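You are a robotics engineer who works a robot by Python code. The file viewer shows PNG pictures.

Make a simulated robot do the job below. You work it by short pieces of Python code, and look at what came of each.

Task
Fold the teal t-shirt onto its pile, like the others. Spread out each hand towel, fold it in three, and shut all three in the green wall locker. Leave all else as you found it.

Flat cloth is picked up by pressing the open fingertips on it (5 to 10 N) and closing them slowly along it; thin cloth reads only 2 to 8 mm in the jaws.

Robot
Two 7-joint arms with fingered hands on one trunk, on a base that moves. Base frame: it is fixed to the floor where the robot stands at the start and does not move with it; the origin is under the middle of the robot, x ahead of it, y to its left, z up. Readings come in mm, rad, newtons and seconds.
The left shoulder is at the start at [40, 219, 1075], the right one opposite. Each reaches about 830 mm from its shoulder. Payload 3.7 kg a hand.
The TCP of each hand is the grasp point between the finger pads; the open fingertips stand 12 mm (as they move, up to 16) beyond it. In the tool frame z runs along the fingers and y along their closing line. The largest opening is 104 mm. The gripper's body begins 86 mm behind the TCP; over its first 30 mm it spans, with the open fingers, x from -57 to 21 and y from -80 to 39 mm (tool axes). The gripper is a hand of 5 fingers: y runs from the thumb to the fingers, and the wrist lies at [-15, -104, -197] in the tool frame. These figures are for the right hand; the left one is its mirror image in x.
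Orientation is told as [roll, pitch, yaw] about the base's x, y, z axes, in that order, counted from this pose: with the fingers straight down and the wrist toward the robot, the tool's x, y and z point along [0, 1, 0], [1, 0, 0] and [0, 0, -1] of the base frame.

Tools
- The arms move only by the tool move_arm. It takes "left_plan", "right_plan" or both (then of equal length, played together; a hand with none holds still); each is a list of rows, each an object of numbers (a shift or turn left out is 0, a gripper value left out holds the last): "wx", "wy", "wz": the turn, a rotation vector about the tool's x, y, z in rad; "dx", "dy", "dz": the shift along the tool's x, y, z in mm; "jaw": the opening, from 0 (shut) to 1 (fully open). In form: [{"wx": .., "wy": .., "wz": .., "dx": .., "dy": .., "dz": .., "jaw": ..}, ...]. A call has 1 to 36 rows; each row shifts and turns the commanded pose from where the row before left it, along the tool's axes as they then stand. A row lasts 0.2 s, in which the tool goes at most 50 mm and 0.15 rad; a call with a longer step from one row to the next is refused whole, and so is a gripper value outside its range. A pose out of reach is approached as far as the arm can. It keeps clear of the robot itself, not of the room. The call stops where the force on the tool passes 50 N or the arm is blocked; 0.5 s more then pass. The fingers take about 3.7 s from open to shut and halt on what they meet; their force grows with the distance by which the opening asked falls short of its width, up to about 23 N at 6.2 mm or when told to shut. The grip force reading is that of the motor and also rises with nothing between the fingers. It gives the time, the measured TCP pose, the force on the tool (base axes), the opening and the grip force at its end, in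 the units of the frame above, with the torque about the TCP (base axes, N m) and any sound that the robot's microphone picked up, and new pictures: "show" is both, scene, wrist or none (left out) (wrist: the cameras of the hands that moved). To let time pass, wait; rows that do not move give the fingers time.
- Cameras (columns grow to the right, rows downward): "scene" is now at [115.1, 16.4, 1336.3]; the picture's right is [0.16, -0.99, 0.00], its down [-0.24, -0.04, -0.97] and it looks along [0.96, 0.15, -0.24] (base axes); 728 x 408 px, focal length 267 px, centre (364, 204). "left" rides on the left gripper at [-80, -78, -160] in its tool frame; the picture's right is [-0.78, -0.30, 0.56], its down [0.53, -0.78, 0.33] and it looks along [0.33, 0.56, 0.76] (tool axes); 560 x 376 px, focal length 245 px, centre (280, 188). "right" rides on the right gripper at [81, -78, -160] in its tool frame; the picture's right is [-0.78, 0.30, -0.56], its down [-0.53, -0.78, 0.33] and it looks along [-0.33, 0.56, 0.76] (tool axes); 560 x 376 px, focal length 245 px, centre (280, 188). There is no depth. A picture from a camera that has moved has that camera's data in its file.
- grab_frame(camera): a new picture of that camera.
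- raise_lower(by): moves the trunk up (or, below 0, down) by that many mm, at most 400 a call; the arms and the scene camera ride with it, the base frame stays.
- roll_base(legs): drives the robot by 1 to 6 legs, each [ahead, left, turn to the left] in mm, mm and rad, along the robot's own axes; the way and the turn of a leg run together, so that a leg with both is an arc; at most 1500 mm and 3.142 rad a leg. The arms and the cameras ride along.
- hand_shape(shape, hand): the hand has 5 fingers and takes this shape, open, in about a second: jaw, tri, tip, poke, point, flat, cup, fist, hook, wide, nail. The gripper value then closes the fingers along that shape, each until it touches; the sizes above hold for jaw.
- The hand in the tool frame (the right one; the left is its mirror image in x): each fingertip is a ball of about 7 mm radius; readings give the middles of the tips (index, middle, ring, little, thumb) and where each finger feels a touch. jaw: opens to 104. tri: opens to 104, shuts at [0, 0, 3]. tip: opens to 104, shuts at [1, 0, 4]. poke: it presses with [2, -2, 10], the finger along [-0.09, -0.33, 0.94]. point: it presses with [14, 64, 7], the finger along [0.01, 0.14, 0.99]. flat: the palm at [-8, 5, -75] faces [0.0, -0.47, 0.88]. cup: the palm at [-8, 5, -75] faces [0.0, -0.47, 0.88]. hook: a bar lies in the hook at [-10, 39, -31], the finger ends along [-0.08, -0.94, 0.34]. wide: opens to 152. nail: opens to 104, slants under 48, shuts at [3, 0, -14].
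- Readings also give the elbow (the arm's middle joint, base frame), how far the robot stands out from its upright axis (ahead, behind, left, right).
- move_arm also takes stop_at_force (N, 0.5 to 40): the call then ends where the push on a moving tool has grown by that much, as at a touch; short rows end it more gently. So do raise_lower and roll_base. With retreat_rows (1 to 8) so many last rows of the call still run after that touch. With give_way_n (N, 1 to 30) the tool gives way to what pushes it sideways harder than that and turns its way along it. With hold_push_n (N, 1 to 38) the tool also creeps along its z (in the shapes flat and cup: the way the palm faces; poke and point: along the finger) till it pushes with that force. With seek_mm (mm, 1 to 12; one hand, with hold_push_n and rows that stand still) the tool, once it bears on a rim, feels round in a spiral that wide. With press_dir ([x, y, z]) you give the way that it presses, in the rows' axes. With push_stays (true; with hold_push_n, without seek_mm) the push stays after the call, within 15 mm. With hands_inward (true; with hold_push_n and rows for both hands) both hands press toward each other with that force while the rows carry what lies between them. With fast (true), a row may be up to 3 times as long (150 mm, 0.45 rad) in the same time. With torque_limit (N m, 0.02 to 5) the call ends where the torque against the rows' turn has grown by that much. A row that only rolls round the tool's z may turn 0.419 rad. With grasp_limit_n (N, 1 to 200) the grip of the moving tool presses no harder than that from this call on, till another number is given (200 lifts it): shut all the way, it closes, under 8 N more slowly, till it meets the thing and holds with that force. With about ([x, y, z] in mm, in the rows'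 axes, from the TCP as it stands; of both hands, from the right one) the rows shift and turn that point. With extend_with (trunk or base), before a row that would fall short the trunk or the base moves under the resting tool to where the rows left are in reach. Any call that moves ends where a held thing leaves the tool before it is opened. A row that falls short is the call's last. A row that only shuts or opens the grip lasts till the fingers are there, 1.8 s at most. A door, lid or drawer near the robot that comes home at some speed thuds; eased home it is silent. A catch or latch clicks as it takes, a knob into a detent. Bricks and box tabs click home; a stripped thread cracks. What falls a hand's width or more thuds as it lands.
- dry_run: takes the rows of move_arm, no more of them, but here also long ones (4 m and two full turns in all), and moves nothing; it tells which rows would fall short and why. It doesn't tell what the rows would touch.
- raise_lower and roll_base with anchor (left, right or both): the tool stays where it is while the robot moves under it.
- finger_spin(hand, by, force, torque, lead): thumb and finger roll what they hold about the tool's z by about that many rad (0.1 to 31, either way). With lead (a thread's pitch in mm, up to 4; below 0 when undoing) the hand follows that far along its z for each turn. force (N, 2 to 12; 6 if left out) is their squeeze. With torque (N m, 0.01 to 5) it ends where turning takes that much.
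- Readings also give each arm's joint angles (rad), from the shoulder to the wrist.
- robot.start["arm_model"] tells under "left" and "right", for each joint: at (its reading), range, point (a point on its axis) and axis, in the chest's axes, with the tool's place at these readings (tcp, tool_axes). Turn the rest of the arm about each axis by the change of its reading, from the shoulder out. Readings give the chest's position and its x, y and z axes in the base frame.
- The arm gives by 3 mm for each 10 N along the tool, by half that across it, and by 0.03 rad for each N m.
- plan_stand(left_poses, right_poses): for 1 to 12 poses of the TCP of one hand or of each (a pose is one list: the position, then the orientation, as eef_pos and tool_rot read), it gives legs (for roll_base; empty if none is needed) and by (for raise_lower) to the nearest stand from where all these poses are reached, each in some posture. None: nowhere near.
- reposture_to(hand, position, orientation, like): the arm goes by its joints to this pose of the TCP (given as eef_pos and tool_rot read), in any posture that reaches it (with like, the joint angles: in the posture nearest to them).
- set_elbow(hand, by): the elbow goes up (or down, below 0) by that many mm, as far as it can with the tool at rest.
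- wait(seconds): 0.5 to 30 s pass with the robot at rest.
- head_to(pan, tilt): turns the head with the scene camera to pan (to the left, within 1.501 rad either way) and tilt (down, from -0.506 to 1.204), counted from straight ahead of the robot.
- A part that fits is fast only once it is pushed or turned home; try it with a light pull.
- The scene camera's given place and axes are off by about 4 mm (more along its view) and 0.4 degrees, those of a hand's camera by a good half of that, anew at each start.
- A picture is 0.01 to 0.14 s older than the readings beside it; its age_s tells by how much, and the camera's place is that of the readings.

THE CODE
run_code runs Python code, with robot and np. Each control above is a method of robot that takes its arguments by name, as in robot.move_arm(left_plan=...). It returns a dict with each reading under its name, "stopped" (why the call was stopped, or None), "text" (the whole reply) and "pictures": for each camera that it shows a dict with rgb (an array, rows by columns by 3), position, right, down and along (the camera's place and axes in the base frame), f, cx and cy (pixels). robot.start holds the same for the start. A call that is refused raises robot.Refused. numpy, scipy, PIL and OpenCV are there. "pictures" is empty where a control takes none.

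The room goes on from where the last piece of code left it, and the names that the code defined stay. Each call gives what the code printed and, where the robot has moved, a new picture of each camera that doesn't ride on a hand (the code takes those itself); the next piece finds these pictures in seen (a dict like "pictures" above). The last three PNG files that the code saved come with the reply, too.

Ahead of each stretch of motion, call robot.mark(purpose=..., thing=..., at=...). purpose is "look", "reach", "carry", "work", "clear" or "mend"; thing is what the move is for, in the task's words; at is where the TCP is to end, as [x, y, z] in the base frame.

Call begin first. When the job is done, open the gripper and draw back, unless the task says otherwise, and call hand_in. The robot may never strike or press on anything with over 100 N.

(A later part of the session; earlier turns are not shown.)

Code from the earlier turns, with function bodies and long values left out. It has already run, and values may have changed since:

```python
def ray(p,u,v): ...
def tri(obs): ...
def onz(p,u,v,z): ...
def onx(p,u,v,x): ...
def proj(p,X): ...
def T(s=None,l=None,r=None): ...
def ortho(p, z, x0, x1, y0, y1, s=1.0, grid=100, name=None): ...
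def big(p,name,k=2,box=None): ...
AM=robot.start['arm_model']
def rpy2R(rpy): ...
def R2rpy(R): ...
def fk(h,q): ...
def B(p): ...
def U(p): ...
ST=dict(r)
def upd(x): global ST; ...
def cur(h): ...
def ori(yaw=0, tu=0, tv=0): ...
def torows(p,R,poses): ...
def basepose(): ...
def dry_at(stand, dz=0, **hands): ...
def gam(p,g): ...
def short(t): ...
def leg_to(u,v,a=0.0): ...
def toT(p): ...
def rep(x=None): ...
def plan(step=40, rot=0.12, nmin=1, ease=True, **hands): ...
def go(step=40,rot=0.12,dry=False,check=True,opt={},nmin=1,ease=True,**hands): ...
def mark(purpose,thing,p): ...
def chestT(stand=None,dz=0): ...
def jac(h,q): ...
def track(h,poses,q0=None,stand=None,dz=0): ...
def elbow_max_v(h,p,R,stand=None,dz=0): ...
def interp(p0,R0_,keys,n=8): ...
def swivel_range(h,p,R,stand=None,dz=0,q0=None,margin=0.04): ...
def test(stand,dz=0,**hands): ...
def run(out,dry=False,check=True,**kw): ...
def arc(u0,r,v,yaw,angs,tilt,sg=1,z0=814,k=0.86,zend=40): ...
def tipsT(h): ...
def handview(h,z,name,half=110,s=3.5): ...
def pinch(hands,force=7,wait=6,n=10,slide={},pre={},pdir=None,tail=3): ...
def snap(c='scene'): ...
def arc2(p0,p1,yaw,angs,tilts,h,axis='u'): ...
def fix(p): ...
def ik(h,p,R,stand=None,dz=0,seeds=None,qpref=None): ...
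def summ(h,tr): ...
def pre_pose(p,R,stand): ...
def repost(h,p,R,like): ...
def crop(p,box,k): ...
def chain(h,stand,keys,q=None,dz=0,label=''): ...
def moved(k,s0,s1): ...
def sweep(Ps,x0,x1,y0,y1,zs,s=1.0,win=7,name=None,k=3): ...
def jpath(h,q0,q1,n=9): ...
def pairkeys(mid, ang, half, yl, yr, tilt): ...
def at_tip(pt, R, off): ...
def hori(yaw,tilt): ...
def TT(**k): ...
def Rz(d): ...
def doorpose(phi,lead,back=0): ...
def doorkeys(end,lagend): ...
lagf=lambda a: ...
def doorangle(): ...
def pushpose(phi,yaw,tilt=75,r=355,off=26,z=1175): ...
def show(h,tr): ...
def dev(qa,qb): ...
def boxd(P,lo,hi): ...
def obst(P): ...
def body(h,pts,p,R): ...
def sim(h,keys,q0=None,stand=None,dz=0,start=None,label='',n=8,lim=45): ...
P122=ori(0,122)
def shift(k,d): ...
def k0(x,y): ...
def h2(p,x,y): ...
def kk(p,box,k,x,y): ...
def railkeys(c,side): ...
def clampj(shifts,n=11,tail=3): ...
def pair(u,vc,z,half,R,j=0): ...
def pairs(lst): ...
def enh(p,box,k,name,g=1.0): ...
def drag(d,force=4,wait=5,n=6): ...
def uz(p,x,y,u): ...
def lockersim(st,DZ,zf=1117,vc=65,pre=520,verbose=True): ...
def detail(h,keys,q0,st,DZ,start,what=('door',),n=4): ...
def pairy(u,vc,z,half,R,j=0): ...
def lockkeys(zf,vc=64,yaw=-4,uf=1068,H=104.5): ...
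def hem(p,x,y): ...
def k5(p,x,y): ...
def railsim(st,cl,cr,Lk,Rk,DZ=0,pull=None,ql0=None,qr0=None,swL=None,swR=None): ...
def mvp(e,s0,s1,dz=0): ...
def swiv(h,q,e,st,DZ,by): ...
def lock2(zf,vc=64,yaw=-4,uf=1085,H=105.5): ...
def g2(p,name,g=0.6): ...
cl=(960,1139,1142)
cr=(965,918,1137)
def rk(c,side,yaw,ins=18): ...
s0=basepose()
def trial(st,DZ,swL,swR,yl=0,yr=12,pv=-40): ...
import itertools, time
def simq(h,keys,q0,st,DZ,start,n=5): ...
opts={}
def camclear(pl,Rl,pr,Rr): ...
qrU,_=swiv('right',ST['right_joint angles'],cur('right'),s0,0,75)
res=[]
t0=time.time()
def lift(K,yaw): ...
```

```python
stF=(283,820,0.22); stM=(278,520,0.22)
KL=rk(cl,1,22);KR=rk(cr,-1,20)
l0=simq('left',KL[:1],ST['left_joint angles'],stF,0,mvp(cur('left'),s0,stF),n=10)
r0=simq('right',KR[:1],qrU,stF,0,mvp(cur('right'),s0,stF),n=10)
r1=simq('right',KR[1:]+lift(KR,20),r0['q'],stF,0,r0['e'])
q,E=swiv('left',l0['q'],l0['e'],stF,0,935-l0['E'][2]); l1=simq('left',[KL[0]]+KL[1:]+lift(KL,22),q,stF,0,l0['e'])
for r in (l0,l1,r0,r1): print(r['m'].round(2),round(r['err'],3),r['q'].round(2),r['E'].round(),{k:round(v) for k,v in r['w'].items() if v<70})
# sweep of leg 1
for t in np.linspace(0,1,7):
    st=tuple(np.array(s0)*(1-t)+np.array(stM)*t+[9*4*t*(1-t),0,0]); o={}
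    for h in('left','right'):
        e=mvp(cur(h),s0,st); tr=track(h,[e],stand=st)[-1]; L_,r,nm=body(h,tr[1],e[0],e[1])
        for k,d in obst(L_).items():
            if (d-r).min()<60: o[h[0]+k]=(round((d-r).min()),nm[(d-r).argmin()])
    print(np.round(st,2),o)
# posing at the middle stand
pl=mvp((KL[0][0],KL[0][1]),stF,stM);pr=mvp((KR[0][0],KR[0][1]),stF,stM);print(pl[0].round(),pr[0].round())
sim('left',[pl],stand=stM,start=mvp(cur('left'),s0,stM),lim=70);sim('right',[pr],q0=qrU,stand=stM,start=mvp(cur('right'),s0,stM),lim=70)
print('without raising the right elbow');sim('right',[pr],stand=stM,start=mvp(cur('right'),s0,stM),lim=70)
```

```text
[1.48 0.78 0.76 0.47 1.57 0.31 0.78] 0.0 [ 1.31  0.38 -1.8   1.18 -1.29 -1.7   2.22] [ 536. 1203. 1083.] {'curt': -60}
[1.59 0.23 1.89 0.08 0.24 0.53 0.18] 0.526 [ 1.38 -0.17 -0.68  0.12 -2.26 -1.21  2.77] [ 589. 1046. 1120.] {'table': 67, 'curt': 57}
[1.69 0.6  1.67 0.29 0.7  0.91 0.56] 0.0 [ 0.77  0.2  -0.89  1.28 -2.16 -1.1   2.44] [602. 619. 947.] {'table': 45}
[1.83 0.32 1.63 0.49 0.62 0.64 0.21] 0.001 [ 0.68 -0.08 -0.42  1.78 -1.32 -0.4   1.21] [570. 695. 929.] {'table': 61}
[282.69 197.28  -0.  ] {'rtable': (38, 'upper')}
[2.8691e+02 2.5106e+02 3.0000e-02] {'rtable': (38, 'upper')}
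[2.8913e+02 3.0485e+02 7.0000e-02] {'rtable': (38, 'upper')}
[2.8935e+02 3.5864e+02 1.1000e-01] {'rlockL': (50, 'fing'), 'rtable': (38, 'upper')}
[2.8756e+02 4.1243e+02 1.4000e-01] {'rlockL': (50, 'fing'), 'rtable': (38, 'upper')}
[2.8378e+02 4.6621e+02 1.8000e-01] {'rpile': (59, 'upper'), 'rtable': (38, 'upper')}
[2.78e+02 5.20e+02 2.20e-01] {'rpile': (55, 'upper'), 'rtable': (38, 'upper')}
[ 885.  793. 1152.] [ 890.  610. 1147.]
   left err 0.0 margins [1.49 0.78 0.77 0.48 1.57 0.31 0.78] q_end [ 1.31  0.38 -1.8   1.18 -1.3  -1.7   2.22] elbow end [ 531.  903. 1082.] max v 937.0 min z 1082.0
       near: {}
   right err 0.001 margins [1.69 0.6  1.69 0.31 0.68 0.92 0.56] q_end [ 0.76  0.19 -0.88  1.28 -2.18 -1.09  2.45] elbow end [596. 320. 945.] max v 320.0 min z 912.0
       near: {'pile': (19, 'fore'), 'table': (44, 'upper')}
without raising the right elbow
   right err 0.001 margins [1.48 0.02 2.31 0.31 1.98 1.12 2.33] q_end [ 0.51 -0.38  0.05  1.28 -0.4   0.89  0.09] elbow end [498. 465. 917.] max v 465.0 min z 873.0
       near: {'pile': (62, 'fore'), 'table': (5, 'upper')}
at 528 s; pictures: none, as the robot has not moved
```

```python
def rk(c,side,yaw,ins=18,pt=119):
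    c=np.array(c,float); v=c[1]-side*ins; A=Rz(yaw)
    g=np.array([c[0],v,c[2]])
    return [(g+A@np.array([-75,0,10]),hori(yaw,pt-4),0.68),(g+A@np.array([-12,0,10]),hori(yaw,pt),0.68),(g+A@np.array([4,0,25]),hori(yaw,pt),0.66)]
res=[]
for v,a,(yl,yr) in itertools.product((815,835,855),(0.13,0.17,0.21),((22,18),(26,20))):
    DZ=0;st=(288,v,a); KL=rk(cl,1,yl);KR=rk(cr,-1,yr)
    l0=simq('left',KL[:1],ST['left_joint angles'],st,DZ,mvp(cur('left'),s0,st,DZ),n=10)
    r0=simq('right',KR[:1],qrU,st,DZ,mvp(cur('right'),s0,st,DZ),n=10)
    r1=simq('right',KR[1:]+lift(KR,yr),r0['q'],st,DZ,r0['e'])
    for tz in (935,922):
        q,E=swiv('left',l0['q'],l0['e'],st,DZ,tz-l0['E'][2])
        l1=simq('left',[KL[0]]+KL[1:]+lift(KL,yl),q,st,DZ,l0['e'])
        ml=float(round(min(l0['m'].min(),l1['m'].min()),2));mr=float(round(min(r0['m'].min(),r1['m'].min()),2))
        res.append((round(min(l1['w']['curt'],l1['w']['table']+10,ml*220,mr*220,l1['m'][3]*100,r1['m'][3]*100)),round(l1['w']['curt']),round(l1['w']['table']),'Lm',ml,int(l1['m'].argmin()),float(l1['m'][3].round(2)),'Rm',mr,int(r1['m'].argmin()),float(r1['m'][3].round(2)),round(min(r0['w']['table'],r1['w']['table'])),st,yl,yr,tz,round(l0['E'][2]),float(camclear(KL[-1][0],KL[-1][1],KR[-1][0],KR[-1][1])[0])))
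for r in sorted(res,key=lambda r:-r[0])[:12]: print(r)
```

```text
(45, 45, 62, 'Lm', 0.27, 1, 0.65, 'Rm', 0.25, 6, 0.54, 46, (288, 815, 0.17), 26, 20, 935, 1087, 68.0)
(43, 43, 62, 'Lm', 0.26, 1, 0.56, 'Rm', 0.29, 1, 0.64, 47, (288, 815, 0.21), 22, 18, 935, 1086, 59.0)
(39, 56, 53, 'Lm', 0.23, 1, 0.71, 'Rm', 0.19, 6, 0.39, 45, (288, 815, 0.13), 26, 20, 922, 1089, 68.0)
(35, 35, 61, 'Lm', 0.25, 1, 0.71, 'Rm', 0.19, 6, 0.39, 45, (288, 815, 0.13), 26, 20, 935, 1089, 68.0)
(33, 33, 60, 'Lm', 0.3, 1, 0.66, 'Rm', 0.28, 1, 0.53, 47, (288, 815, 0.17), 22, 18, 935, 1088, 59.0)
(33, 44, 53, 'Lm', 0.15, 1, 0.71, 'Rm', 0.22, 6, 0.54, 44, (288, 835, 0.13), 26, 20, 922, 1088, 68.0)
(33, 33, 62, 'Lm', 0.25, 1, 0.66, 'Rm', 0.27, 6, 0.65, 44, (288, 835, 0.17), 26, 20, 935, 1087, 68.0)
(33, 33, 53, 'Lm', 0.17, 1, 0.69, 'Rm', 0.29, 6, 0.69, 44, (288, 855, 0.17), 22, 18, 922, 1086, 59.0)
(32, 32, 52, 'Lm', 0.27, 1, 0.69, 'Rm', 0.26, 6, 0.54, 45, (288, 835, 0.13), 22, 18, 922, 1089, 59.0)
(31, 31, 63, 'Lm', 0.21, 1, 0.58, 'Rm', 0.29, 6, 0.69, 45, (288, 835, 0.21), 22, 18, 935, 1085, 59.0)
(31, 35, 66, 'Lm', 0.14, 1, 0.56, 'Rm', 0.29, 6, 0.64, 43, (288, 855, 0.21), 26, 20, 935, 1084, 68.0)
(24, 55, 65, 'Lm', 0.11, 1, 0.53, 'Rm', 0.29, 6, 0.65, 46, (288, 815, 0.21), 26, 20, 935, 1085, 68.0)
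at 528 s; pictures: none, as the robot has not moved
```

```python
stF=(288,815,0.19); stM=(280,600,0.19)
KL=rk(cl,1,24);KR=rk(cr,-1,19)
mark('reach','orange hand towel',KR[-1][0])
x=rep(robot.roll_base(legs=[leg_to(*stM)]))
x=rep(robot.set_elbow(hand='right',by=75))
s1=basepose()
pl=mvp((KL[0][0],KL[0][1]),stF,s1);pr=mvp((KR[0][0],KR[0][1]),stF,s1);print(pl[0].round(),pr[0].round())
sim('left',[pl],lim=70);sim('right',[pr],lim=70)
a,b=cur('left'),cur('right')
for A_,B_ in zip(interp(a[0],a[1],[pl],6),interp(b[0],b[1],[pr],6)): print(camclear(A_[0],A_[1],B_[0],B_[1]),end=' ')
```

```text
stops so far: 1
L [ 816.1  732.  1196.6] rpy [  1. -75.   9.] gap 55.5 grip 0.0 F [-0.3, 0.8, -0.4] elbow [ 545.  996. 1146.]
R [ 856.3  524.5 1196.8] rpy [ -0. -75.  10.] gap 55.5 grip 0.1 F [-0.2, 0.0, 0.2] elbow [539. 341. 906.]
base [2.78797e+02 6.03000e+02 1.89000e-01] chest z 1162.8 t 531.4
    stops so far: 1
L [ 816.2  730.8 1196.6] rpy [  1. -75.   9.] gap 55.5 grip 0.1 F [-0.1, 0.7, -0.4] elbow [ 545.  996. 1146.]
R [ 856.7  523.  1196.4] rpy [  0. -75.  10.] gap 55.5 grip 0.1 F [-0.5, -0.1, -0.2] elbow [570. 240. 981.]
base [2.788e+02 6.031e+02 1.890e-01] chest z 1163.5 t 532.6
[ 883.  878. 1152.] [ 885.  699. 1147.]
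   left err 0.0 margins [1.48 0.84 0.76 0.48 1.6  0.29 0.86] q_end [ 1.32  0.44 -1.8   1.28 -1.26 -1.71  2.14] elbow end [ 534.  996. 1087.] max v 1017.0 min z 1087.0
       near: {}
   right err 0.001 margins [1.7  0.56 1.66 0.31 0.72 0.95 0.62] q_end [ 0.76  0.16 -0.9   1.3  -2.14 -1.06  2.39] elbow end [589. 406. 945.] max v 406.0 min z 913.0
       near: {'pile': (52, 'upper'), 'table': (45, 'upper')}
(np.float64(43.0), np.float64(43.0)) (np.float64(39.0), np.float64(39.0)) (np.float64(40.0), np.float64(40.0)) (np.float64(46.0), np.float64(46.0)) (np.float64(54.0), np.float64(54.0)) (np.float64(63.0), np.float64(62.0))
at 533 s; pictures: scene
```

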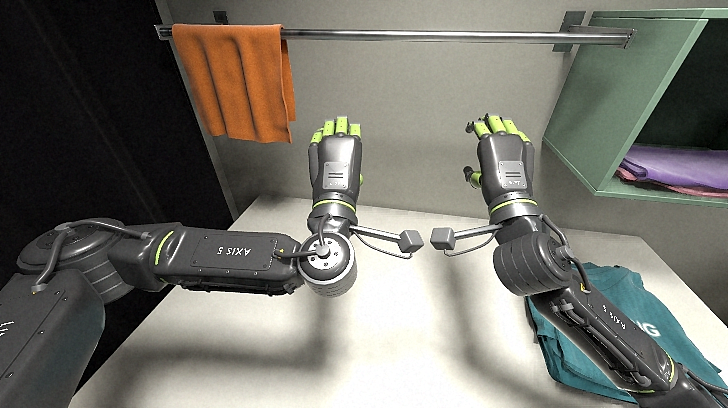

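```python
Pa=snap('scene')
def mid(a,b,dv): 
    m=interp(a[0],a[1],[b],2)[0]; return (m[0]+[0,dv,0],m[1],0.62)
x=go(step=34,left=[mid(cur('left'),pl,8),pl+(0.68,)],right=[mid(cur('right'),pr,-10),pr+(0.68,)])
E=U(ST['left_elbow']); print(ST['left_joint angles'],ST['right_joint angles'])
x=rep(robot.set_elbow(hand='left',by=float(932-E[2])))
print(ST['left_joint angles'])
s1=basepose()
l1=simq('left',KL+lift(KL,24),ST['left_joint angles'],stF,0,mvp(cur('left'),s1,stF))
r1=simq('right',KR+lift(KR,19),ST['right_joint angles'],stF,0,mvp(cur('right'),s1,stF))
for r in (l1,r1): print(r['m'].round(2),round(r['err'],3),r['q'].round(2),r['E'].round(),r['maxv'].round(),{k:round(v) for k,v in r['w'].items() if v<70})
P=snap('scene');L=snap('left');R_=snap('right')
g2(P,'c.png',0.5);g2(L,'a.png',0.55);g2(R_,'b.png')
```

```text
left joints allow a turn about the tool's z of: [4.538, -1.396] / right joints allow a turn about the tool's z of: [1.571, -2.269] / stops so far: 1
L [ 882.2  879.2 1152.3] rpy [ 180.  -65. -156.] gap 68.8 grip 0.1 F [-0.3, 0.7, -0.8] elbow [ 532. 1001. 1087.]
R [ 884.8  700.1 1147.2] rpy [-180.  -65. -161.] gap 69.3 grip 0.0 F [-0.4, 0.4, -0.1] elbow [594. 400. 947.]
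base [2.78797e+02 6.03000e+02 1.89000e-01] chest z 1162.8 t 535.1
[1.323, 0.463, -1.796, 1.318, -1.269, -1.71, 2.121] [0.778, 0.175, -0.935, 1.321, -2.101, -1.072, 2.351]
    stops so far: 1
L [ 882.3  878.7 1152. ] rpy [ 180.  -65. -156.] gap 68.8 grip 0.1 F [-0.2, 0.8, -0.7] elbow [473. 925. 933.]
R [ 884.9  699.6 1147.1] rpy [-180.  -65. -161.] gap 69.3 grip 0.1 F [-0.3, -0.2, 0.1] elbow [594. 400. 947.]
base [2.78797e+02 6.03000e+02 1.89000e-01] chest z 1162.8 t 537.1
[0.689, 0.23, -0.634, 1.312, -2.197, -1.033, 2.238]
[1.83 0.29 1.86 0.6  0.58 0.74 0.43] 0.002 [ 0.68 -0.11 -0.15  1.76 -1.33 -0.24  1.1 ] [ 501. 1042.  930.] 1136.0 {'table': 62, 'curt': 41}
[1.87 0.34 1.58 0.59 0.68 0.72 0.3 ] 0.002 [ 0.72 -0.06 -0.52  1.76 -1.36 -0.49  1.27] [580. 679. 937.] 695.0 {'table': 69}
at 537 s; pictures: scene, c.png, a.png, b.png
```

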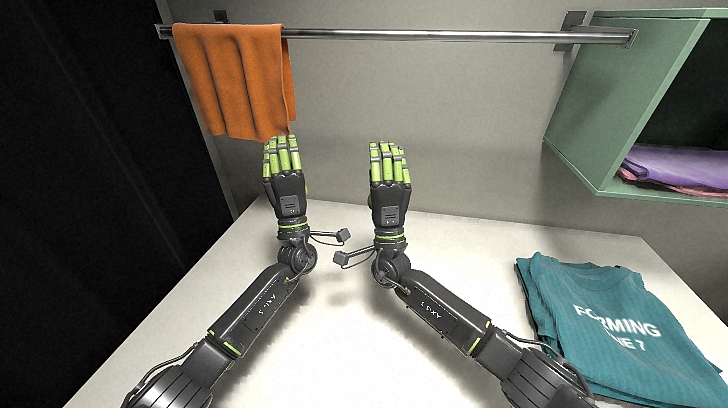

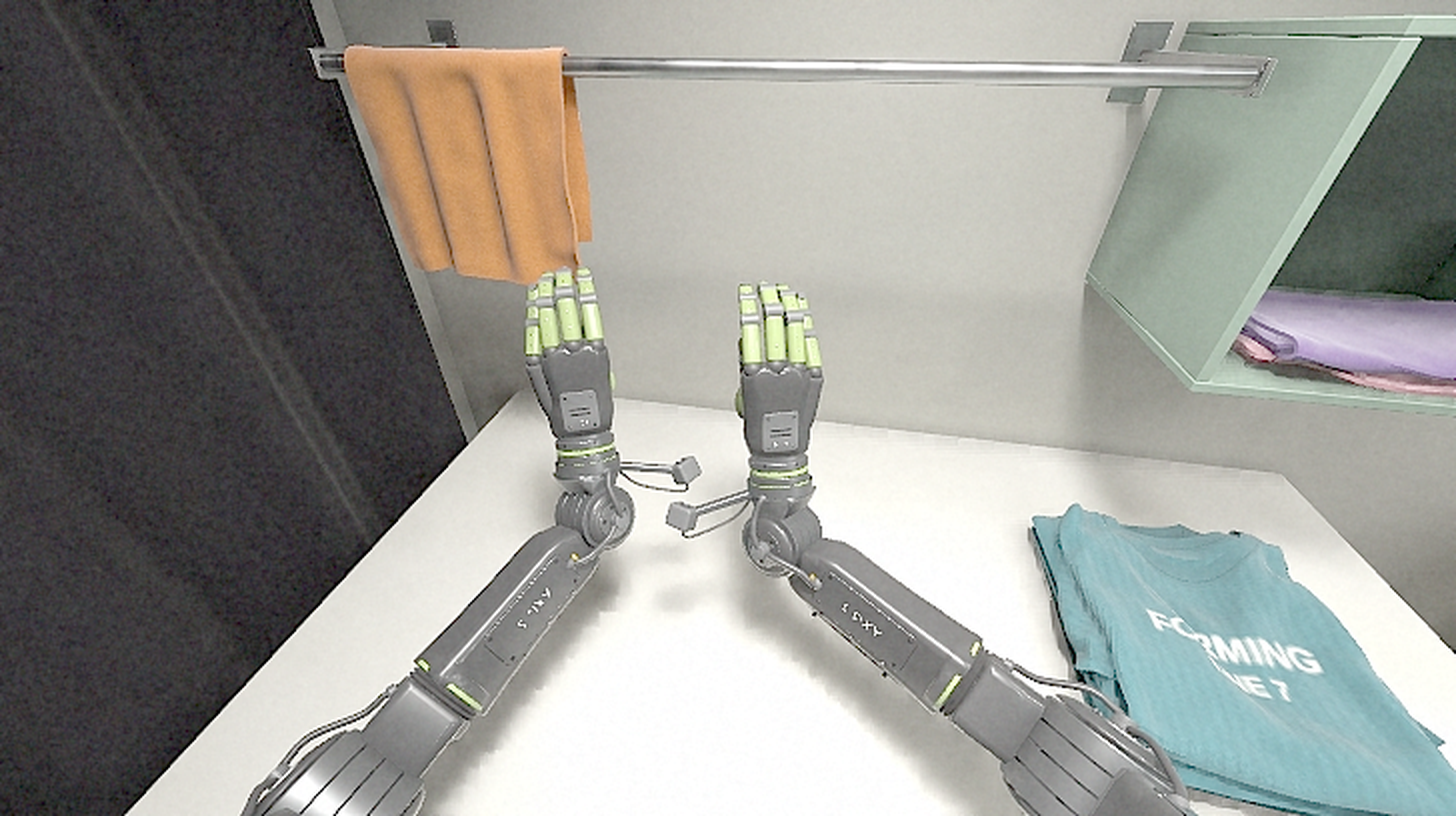

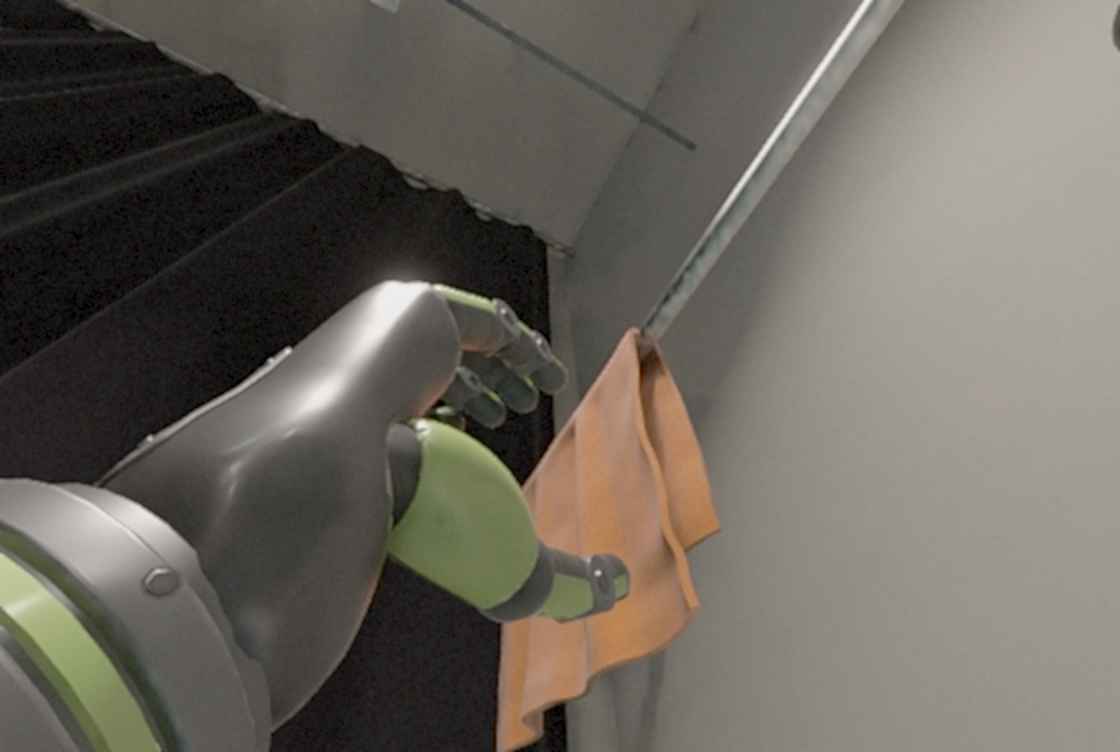

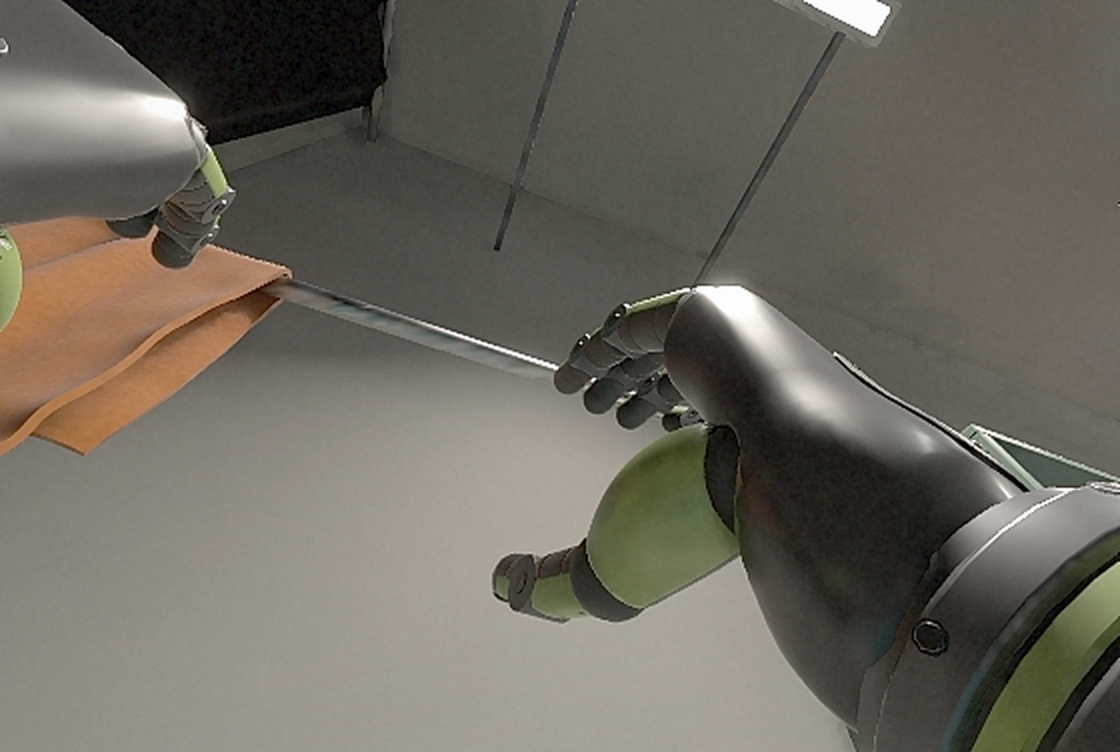

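```python
print('R corner',tri([h2(L,697,606),(Pa,289,142)]),'rear',tri([h2(L,720,529),h2(R_,85,455),h2(P,591,240)]))
Pb,Lb=P,L
x=rep(robot.roll_base(legs=[leg_to(*stF)]))
P=snap('scene');L=snap('left');R_=snap('right')
enh(P,(220,0,460,220),5,'c.png',0.7);g2(L,'a.png',0.55);g2(R_,'b.png')
```

```text
R corner (array([ 970.8,  923.9, 1137.5]), [1.8, 1.8]) rear (array([ 997.3,  913.1, 1183. ]), [1.6, 2.2, 0.7])
    stops so far: 1
L [ 891.9 1088.  1151.7] rpy [-180.  -65. -156.] gap 68.8 grip 0.0 F [-0.2, 0.9, -0.7] elbow [ 483. 1134.  934.]
R [ 893.8  909.5 1147.1] rpy [-180.  -65. -161.] gap 69.3 grip 0.0 F [-0.4, -0.2, 0.1] elbow [603. 608. 947.]
base [2.87605e+02 8.11216e+02 1.89000e-01] chest z 1162.7 t 539.2
at 539 s; pictures: scene, c.png, a.png, b.png
```

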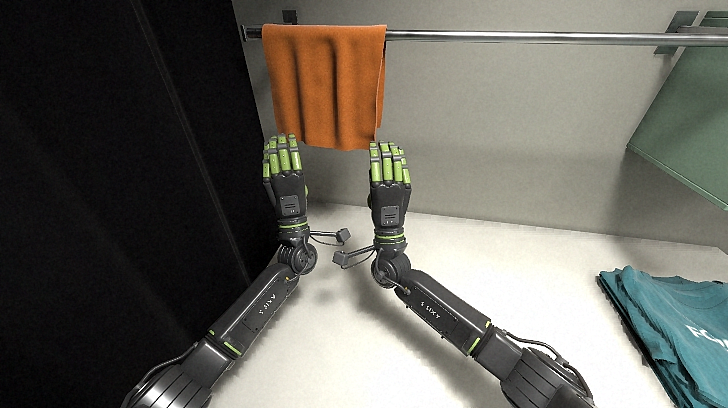

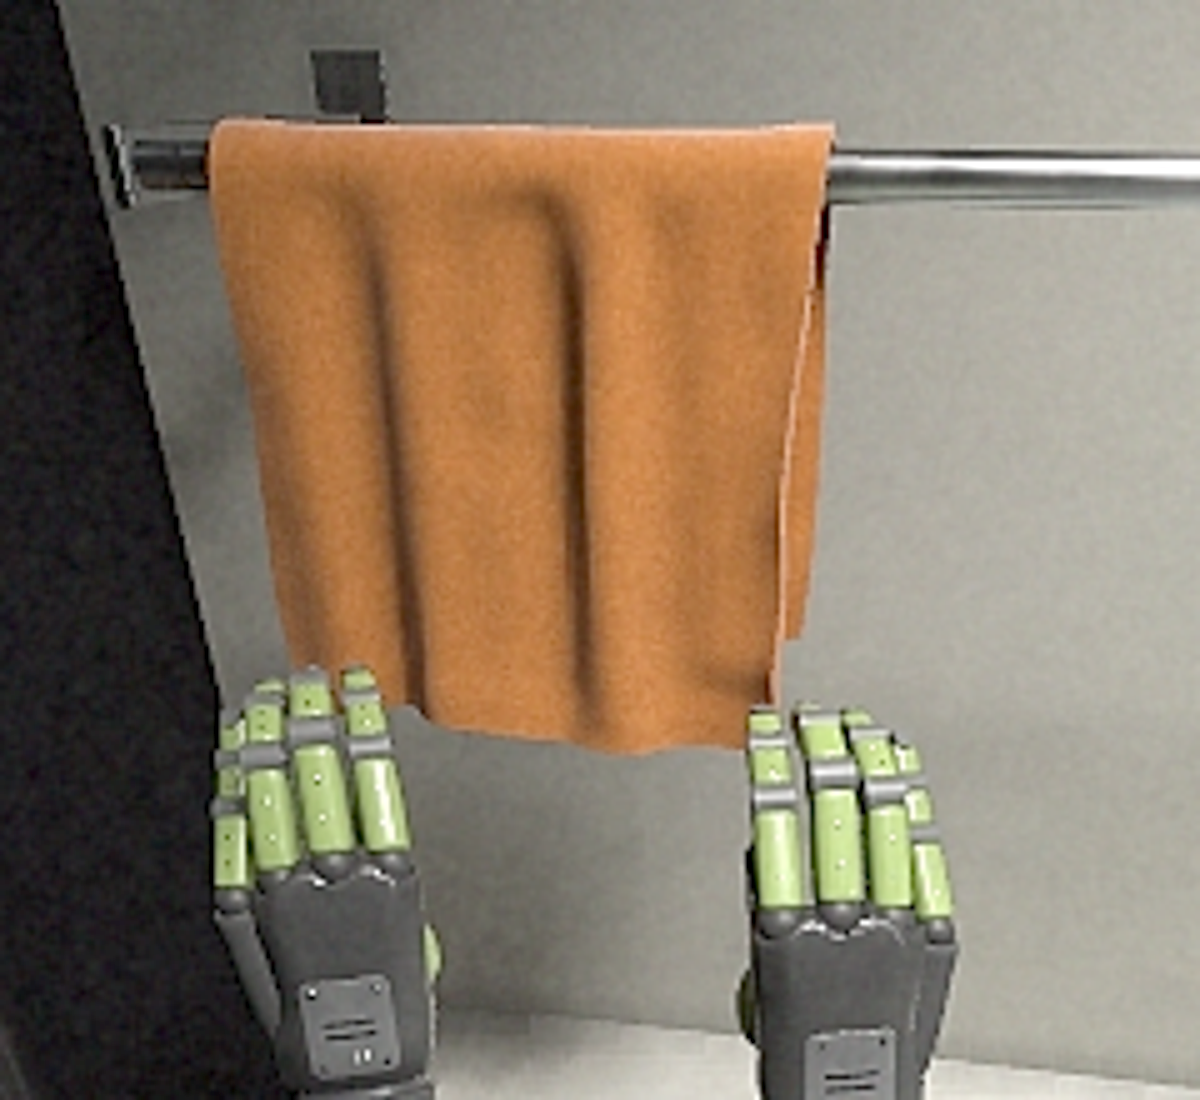

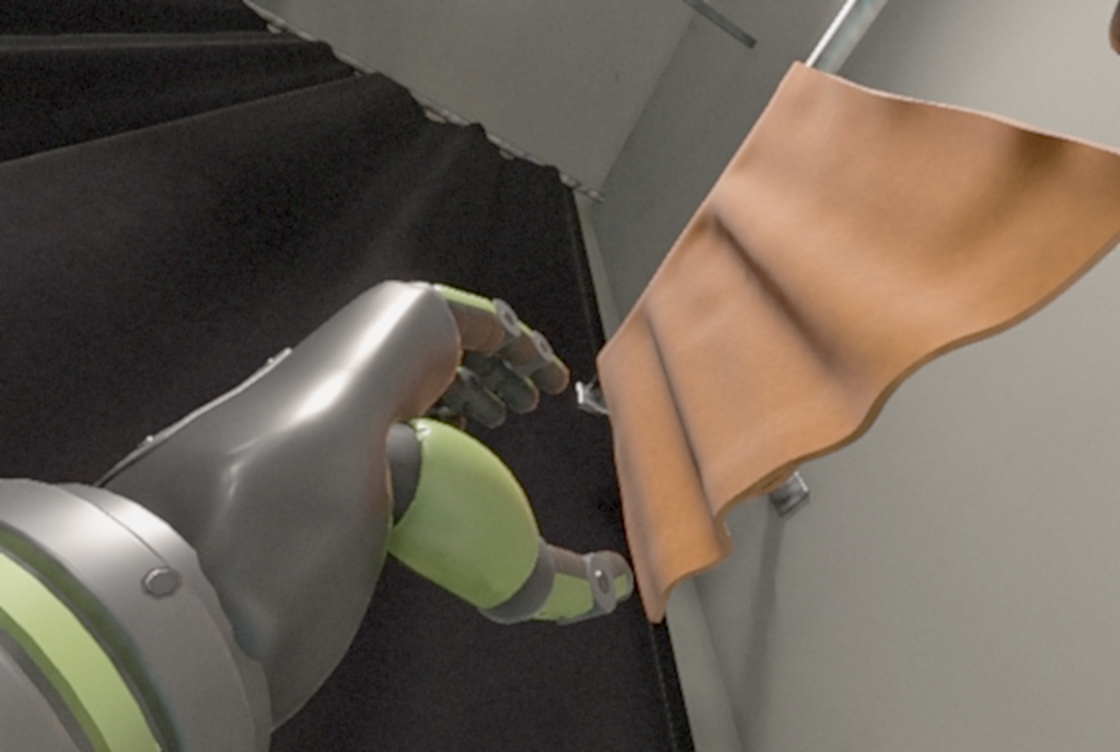

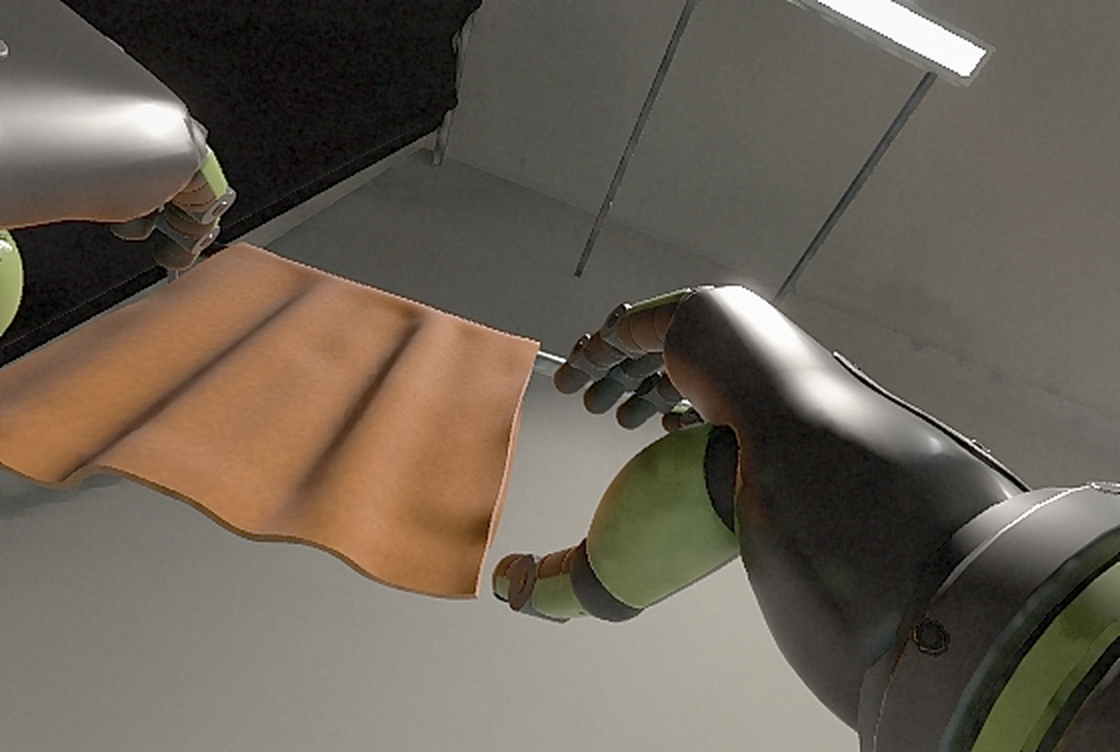

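```python
print('R',tri([h2(R_,476,598),h2(Lb,697,606),(Pa,289,142)]),tri([h2(R_,476,598),(Pa,289,142)]),tri([h2(R_,476,598),h2(Lb,697,606)]))
print('L',tri([h2(L,654,622),h2(Pb,419,270)]))
print('L bulge',tri([h2(L,728,553),h2(R_,62,487)]),'mid bulge',tri([h2(L,852,440),h2(R_,250,540)]))
enh(Pb,(185,90,305,160),10,'c.png',0.7)
# hem points near corners projected on the hem-height plane
for xy in [(654,622),(662,600),(680,580),(705,567),(728,553)]: print('L hem',onz(L,*h2(L,*xy)[1:],1140).round())
for xy in [(476,598),(450,598),(420,594),(390,584),(355,565),(320,547)]: print('R hem',onz(R_,*h2(R_,*xy)[1:],1138).round())
```

```text
R (array([ 969.4,  920.9, 1135.9]), [3.7, 0.8, 4.1]) (array([ 969. ,  921.2, 1135.6]), [3.9, 3.9]) (array([ 968. ,  918.1, 1133.7]), [1.1, 1.1])
L (array([ 970.9, 1148.9, 1137.4]), [1.9, 1.9])
L bulge (array([ 967.4, 1090.2, 1136.8]), [1.6, 1.6]) mid bulge (array([ 958.1, 1016.2, 1128.3]), [3.5, 3.5])
L hem [ 973. 1154. 1140.]
L hem [ 966. 1137. 1140.]
L hem [ 964. 1120. 1140.]
L hem [ 969. 1108. 1140.]
L hem [ 972. 1096. 1140.]
R hem [ 977.  917. 1138.]
R hem [ 982.  928. 1138.]
R hem [ 985.  942. 1138.]
R hem [ 982.  956. 1138.]
R hem [ 974.  973. 1138.]
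R hem [ 967.  989. 1138.]
at 539 s; pictures: c.png
```

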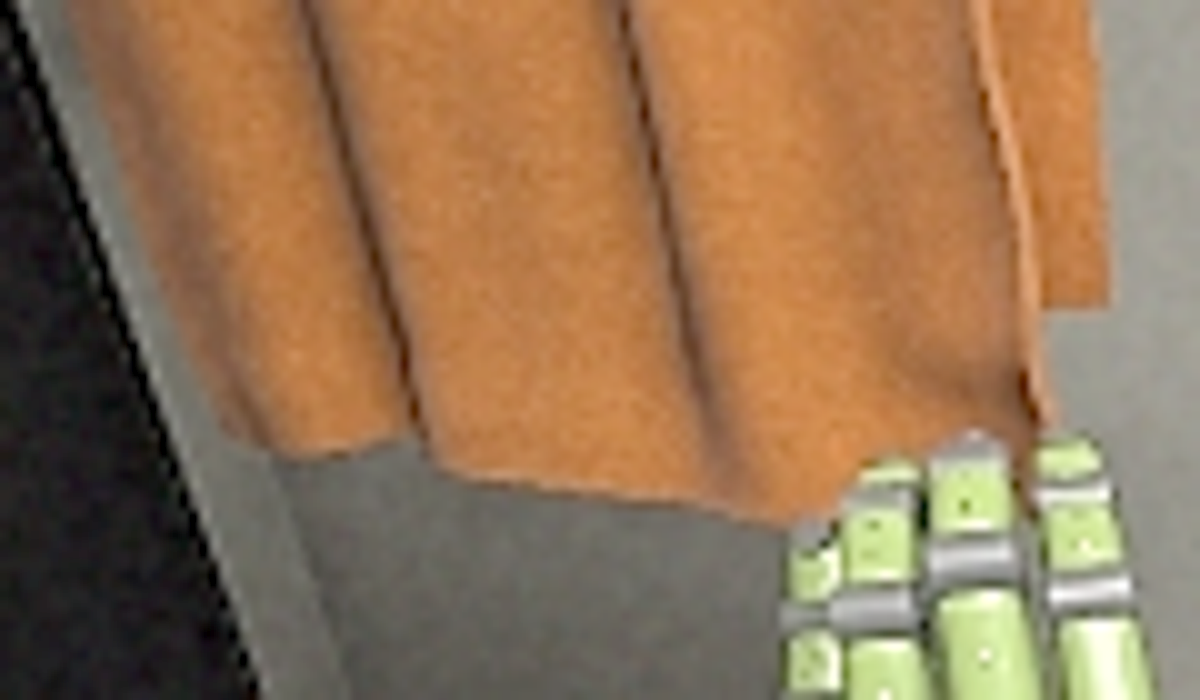

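```python
print('L',tri([h2(L,654,622),kk(Pb,(185,90),10,226,435)]))
cl=(964,1151,1138);cr=(974,919,1134)
KL=rk(cl,1,24);KR=rk(cr,-1,19)
l1=simq('left',KL[1:]+lift(KL,24),ST['left_joint angles'],None,0,cur('left'))
r1=simq('right',KR[1:]+lift(KR,19),ST['right_joint angles'],None,0,cur('right'))
for r in (l1,r1): print(r['m'].round(2),round(r['err'],3),r['q'].round(2),r['E'].round(),r['maxv'].round(),{k:round(v) for k,v in r['w'].items() if v<70})
if l1['maxv']<1146 and l1['err']<0.01 and r1['err']<0.01:
    mark('reach','orange hand towel',KR[-1][0])
    x=go(step=14,left=KL[1:],right=KR[1:])
    P=snap('scene');L=snap('left');R_=snap('right')
    enh(P,(220,0,460,220),5,'c.png',0.7);g2(L,'a.png',0.55);g2(R_,'b.png')
```

```text
L (array([ 974.3, 1154.9, 1140.8]), [0.7, 0.7])
[1.84 0.35 1.86 0.51 0.57 0.71 0.36] 0.001 [ 0.68 -0.05 -0.15  1.73 -1.37 -0.25  1.2 ] [ 501. 1057.  931.] 1139.0 {'table': 63, 'curt': 38}
[1.86 0.27 1.58 0.41 0.68 0.67 0.22] 0.001 [ 0.73 -0.07 -0.52  1.71 -1.41 -0.48  1.34] [583. 678. 941.] 713.0 {}
elbow worst 1204 predicted 1134
    left joints allow a turn about the tool's z of: [2.269, -0.524] / right joints allow a turn about the tool's z of: [0.349, -2.443] / stops so far: 1
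L [ 967.4 1133.8 1162.9] rpy [ 180.  -61. -156.] gap 67.8 grip 0.0 F [-0.4, 0.7, -0.7] elbow [ 555. 1113. 1014.]
R [ 977.6  937.  1158.7] rpy [-180.  -61. -161.] gap 68.6 grip 0.2 F [-0.4, -0.1, -0.2] elbow [ 641.  696. 1029.]
base [2.87505e+02 8.11220e+02 1.87000e-01] chest z 1164.5 t 541.8
at 542 s; pictures: scene, c.png, a.png, b.png
```

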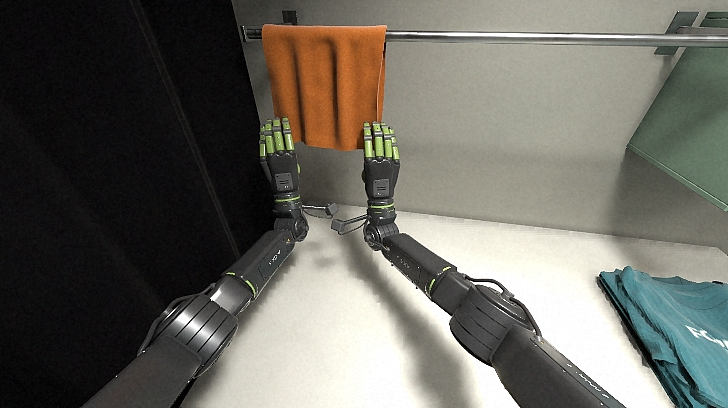

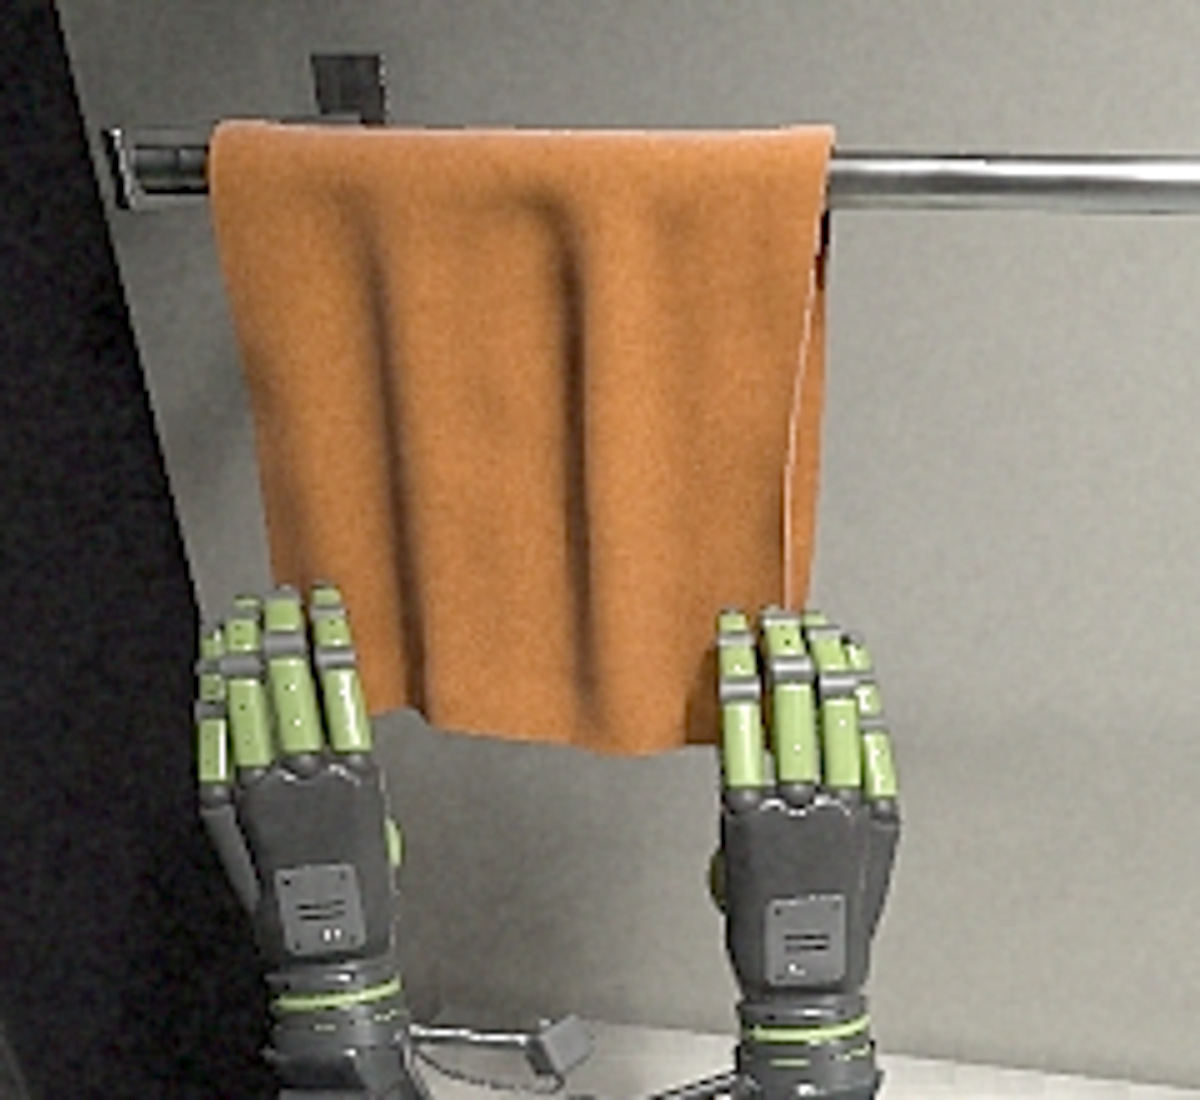

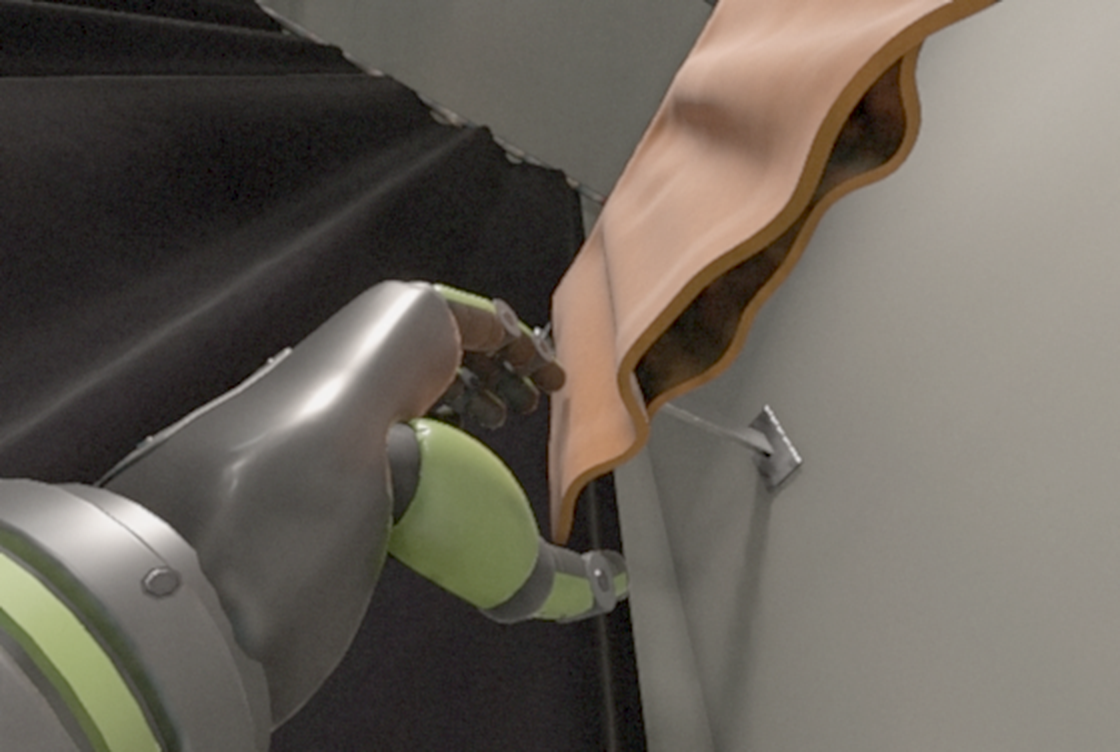

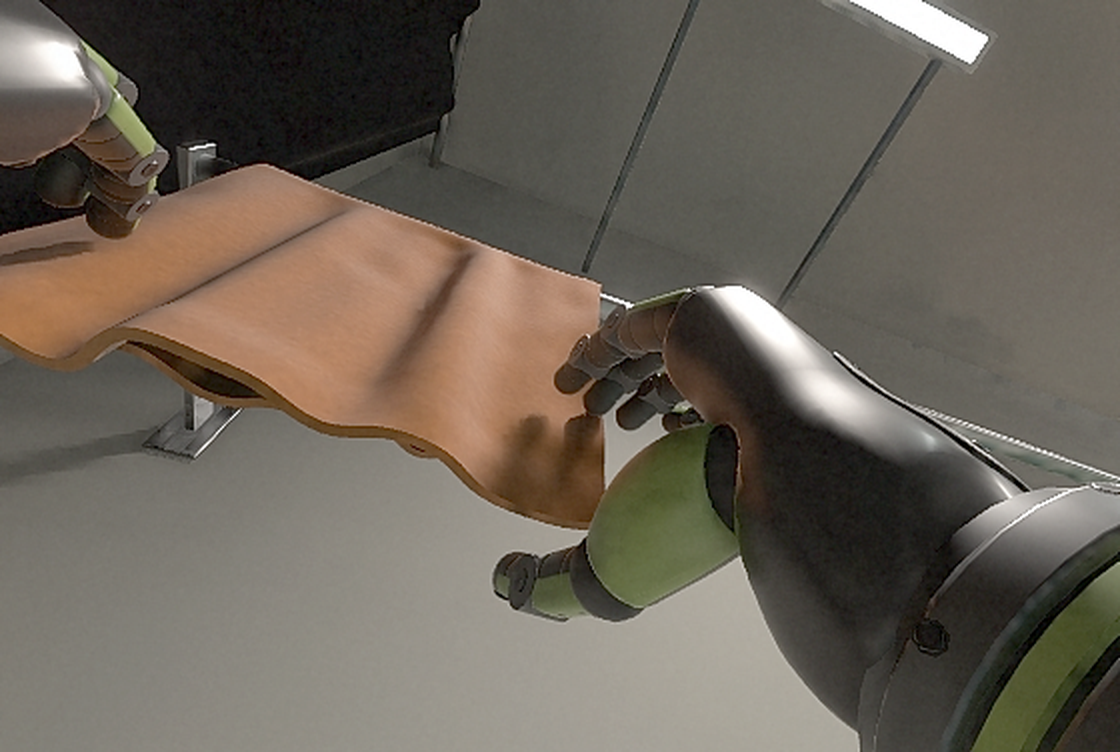

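```python
x=clampj({'left':[0,0,0],'right':[0,0,0]},n=11,tail=2)
for k in ST:
    if 'fingertips' in k or 'touch' in k: print(k,ST[k])
P=snap('scene');L=snap('left');R_=snap('right')
enh(P,(220,0,460,220),5,'c.png',0.7);g2(L,'a.png',0.55);g2(R_,'b.png')
```

```text
left_mean force: [-0.37, 0.72, -0.62] / right_mean force: [-0.44, -0.01, -0.1] / left joints allow a turn about the tool's z of: [2.269, -0.524] / right joints allow a turn about the tool's z of: [0.349, -2.443] / stops so far: 1
L [ 967.4 1133.6 1163. ] rpy [-180.  -61. -156.] gap 4.8 grip 22.8 F [-0.3, 0.7, -0.7] elbow [ 555. 1113. 1014.]
R [ 977.4  937.3 1159.1] rpy [-180.  -61. -161.] gap 8.2 grip 22.8 F [-0.6, 0.1, 0.2] elbow [ 641.  697. 1029.]
base [2.87505e+02 8.11220e+02 1.87000e-01] chest z 1164.5 t 545.6
left_fingertips [[-5.2, 12.0, 4.8], [11.2, 8.0, 3.2], [27.1, 5.5, 0.1], [42.7, 7.0, -12.4], [-1.5, -2.2, 0.1]]
right_fingertips [[4.8, 11.9, 4.5], [-10.8, 10.0, 3.9], [-28.4, 5.9, 1.6], [-43.2, 8.1, -12.7], [1.4, -4.4, 0.1]]
right_touch [[5.9, 4.8, 3.3], [-12.2, 4.7, 3.9], [-26.7, 5.7, 1.9], None, [-0.4, -5.9, 2.5]]
left_touch [[-6.9, 14.2, 12.4], None, None, None, None]
at 546 s; pictures: scene, c.png, a.png, b.png
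```

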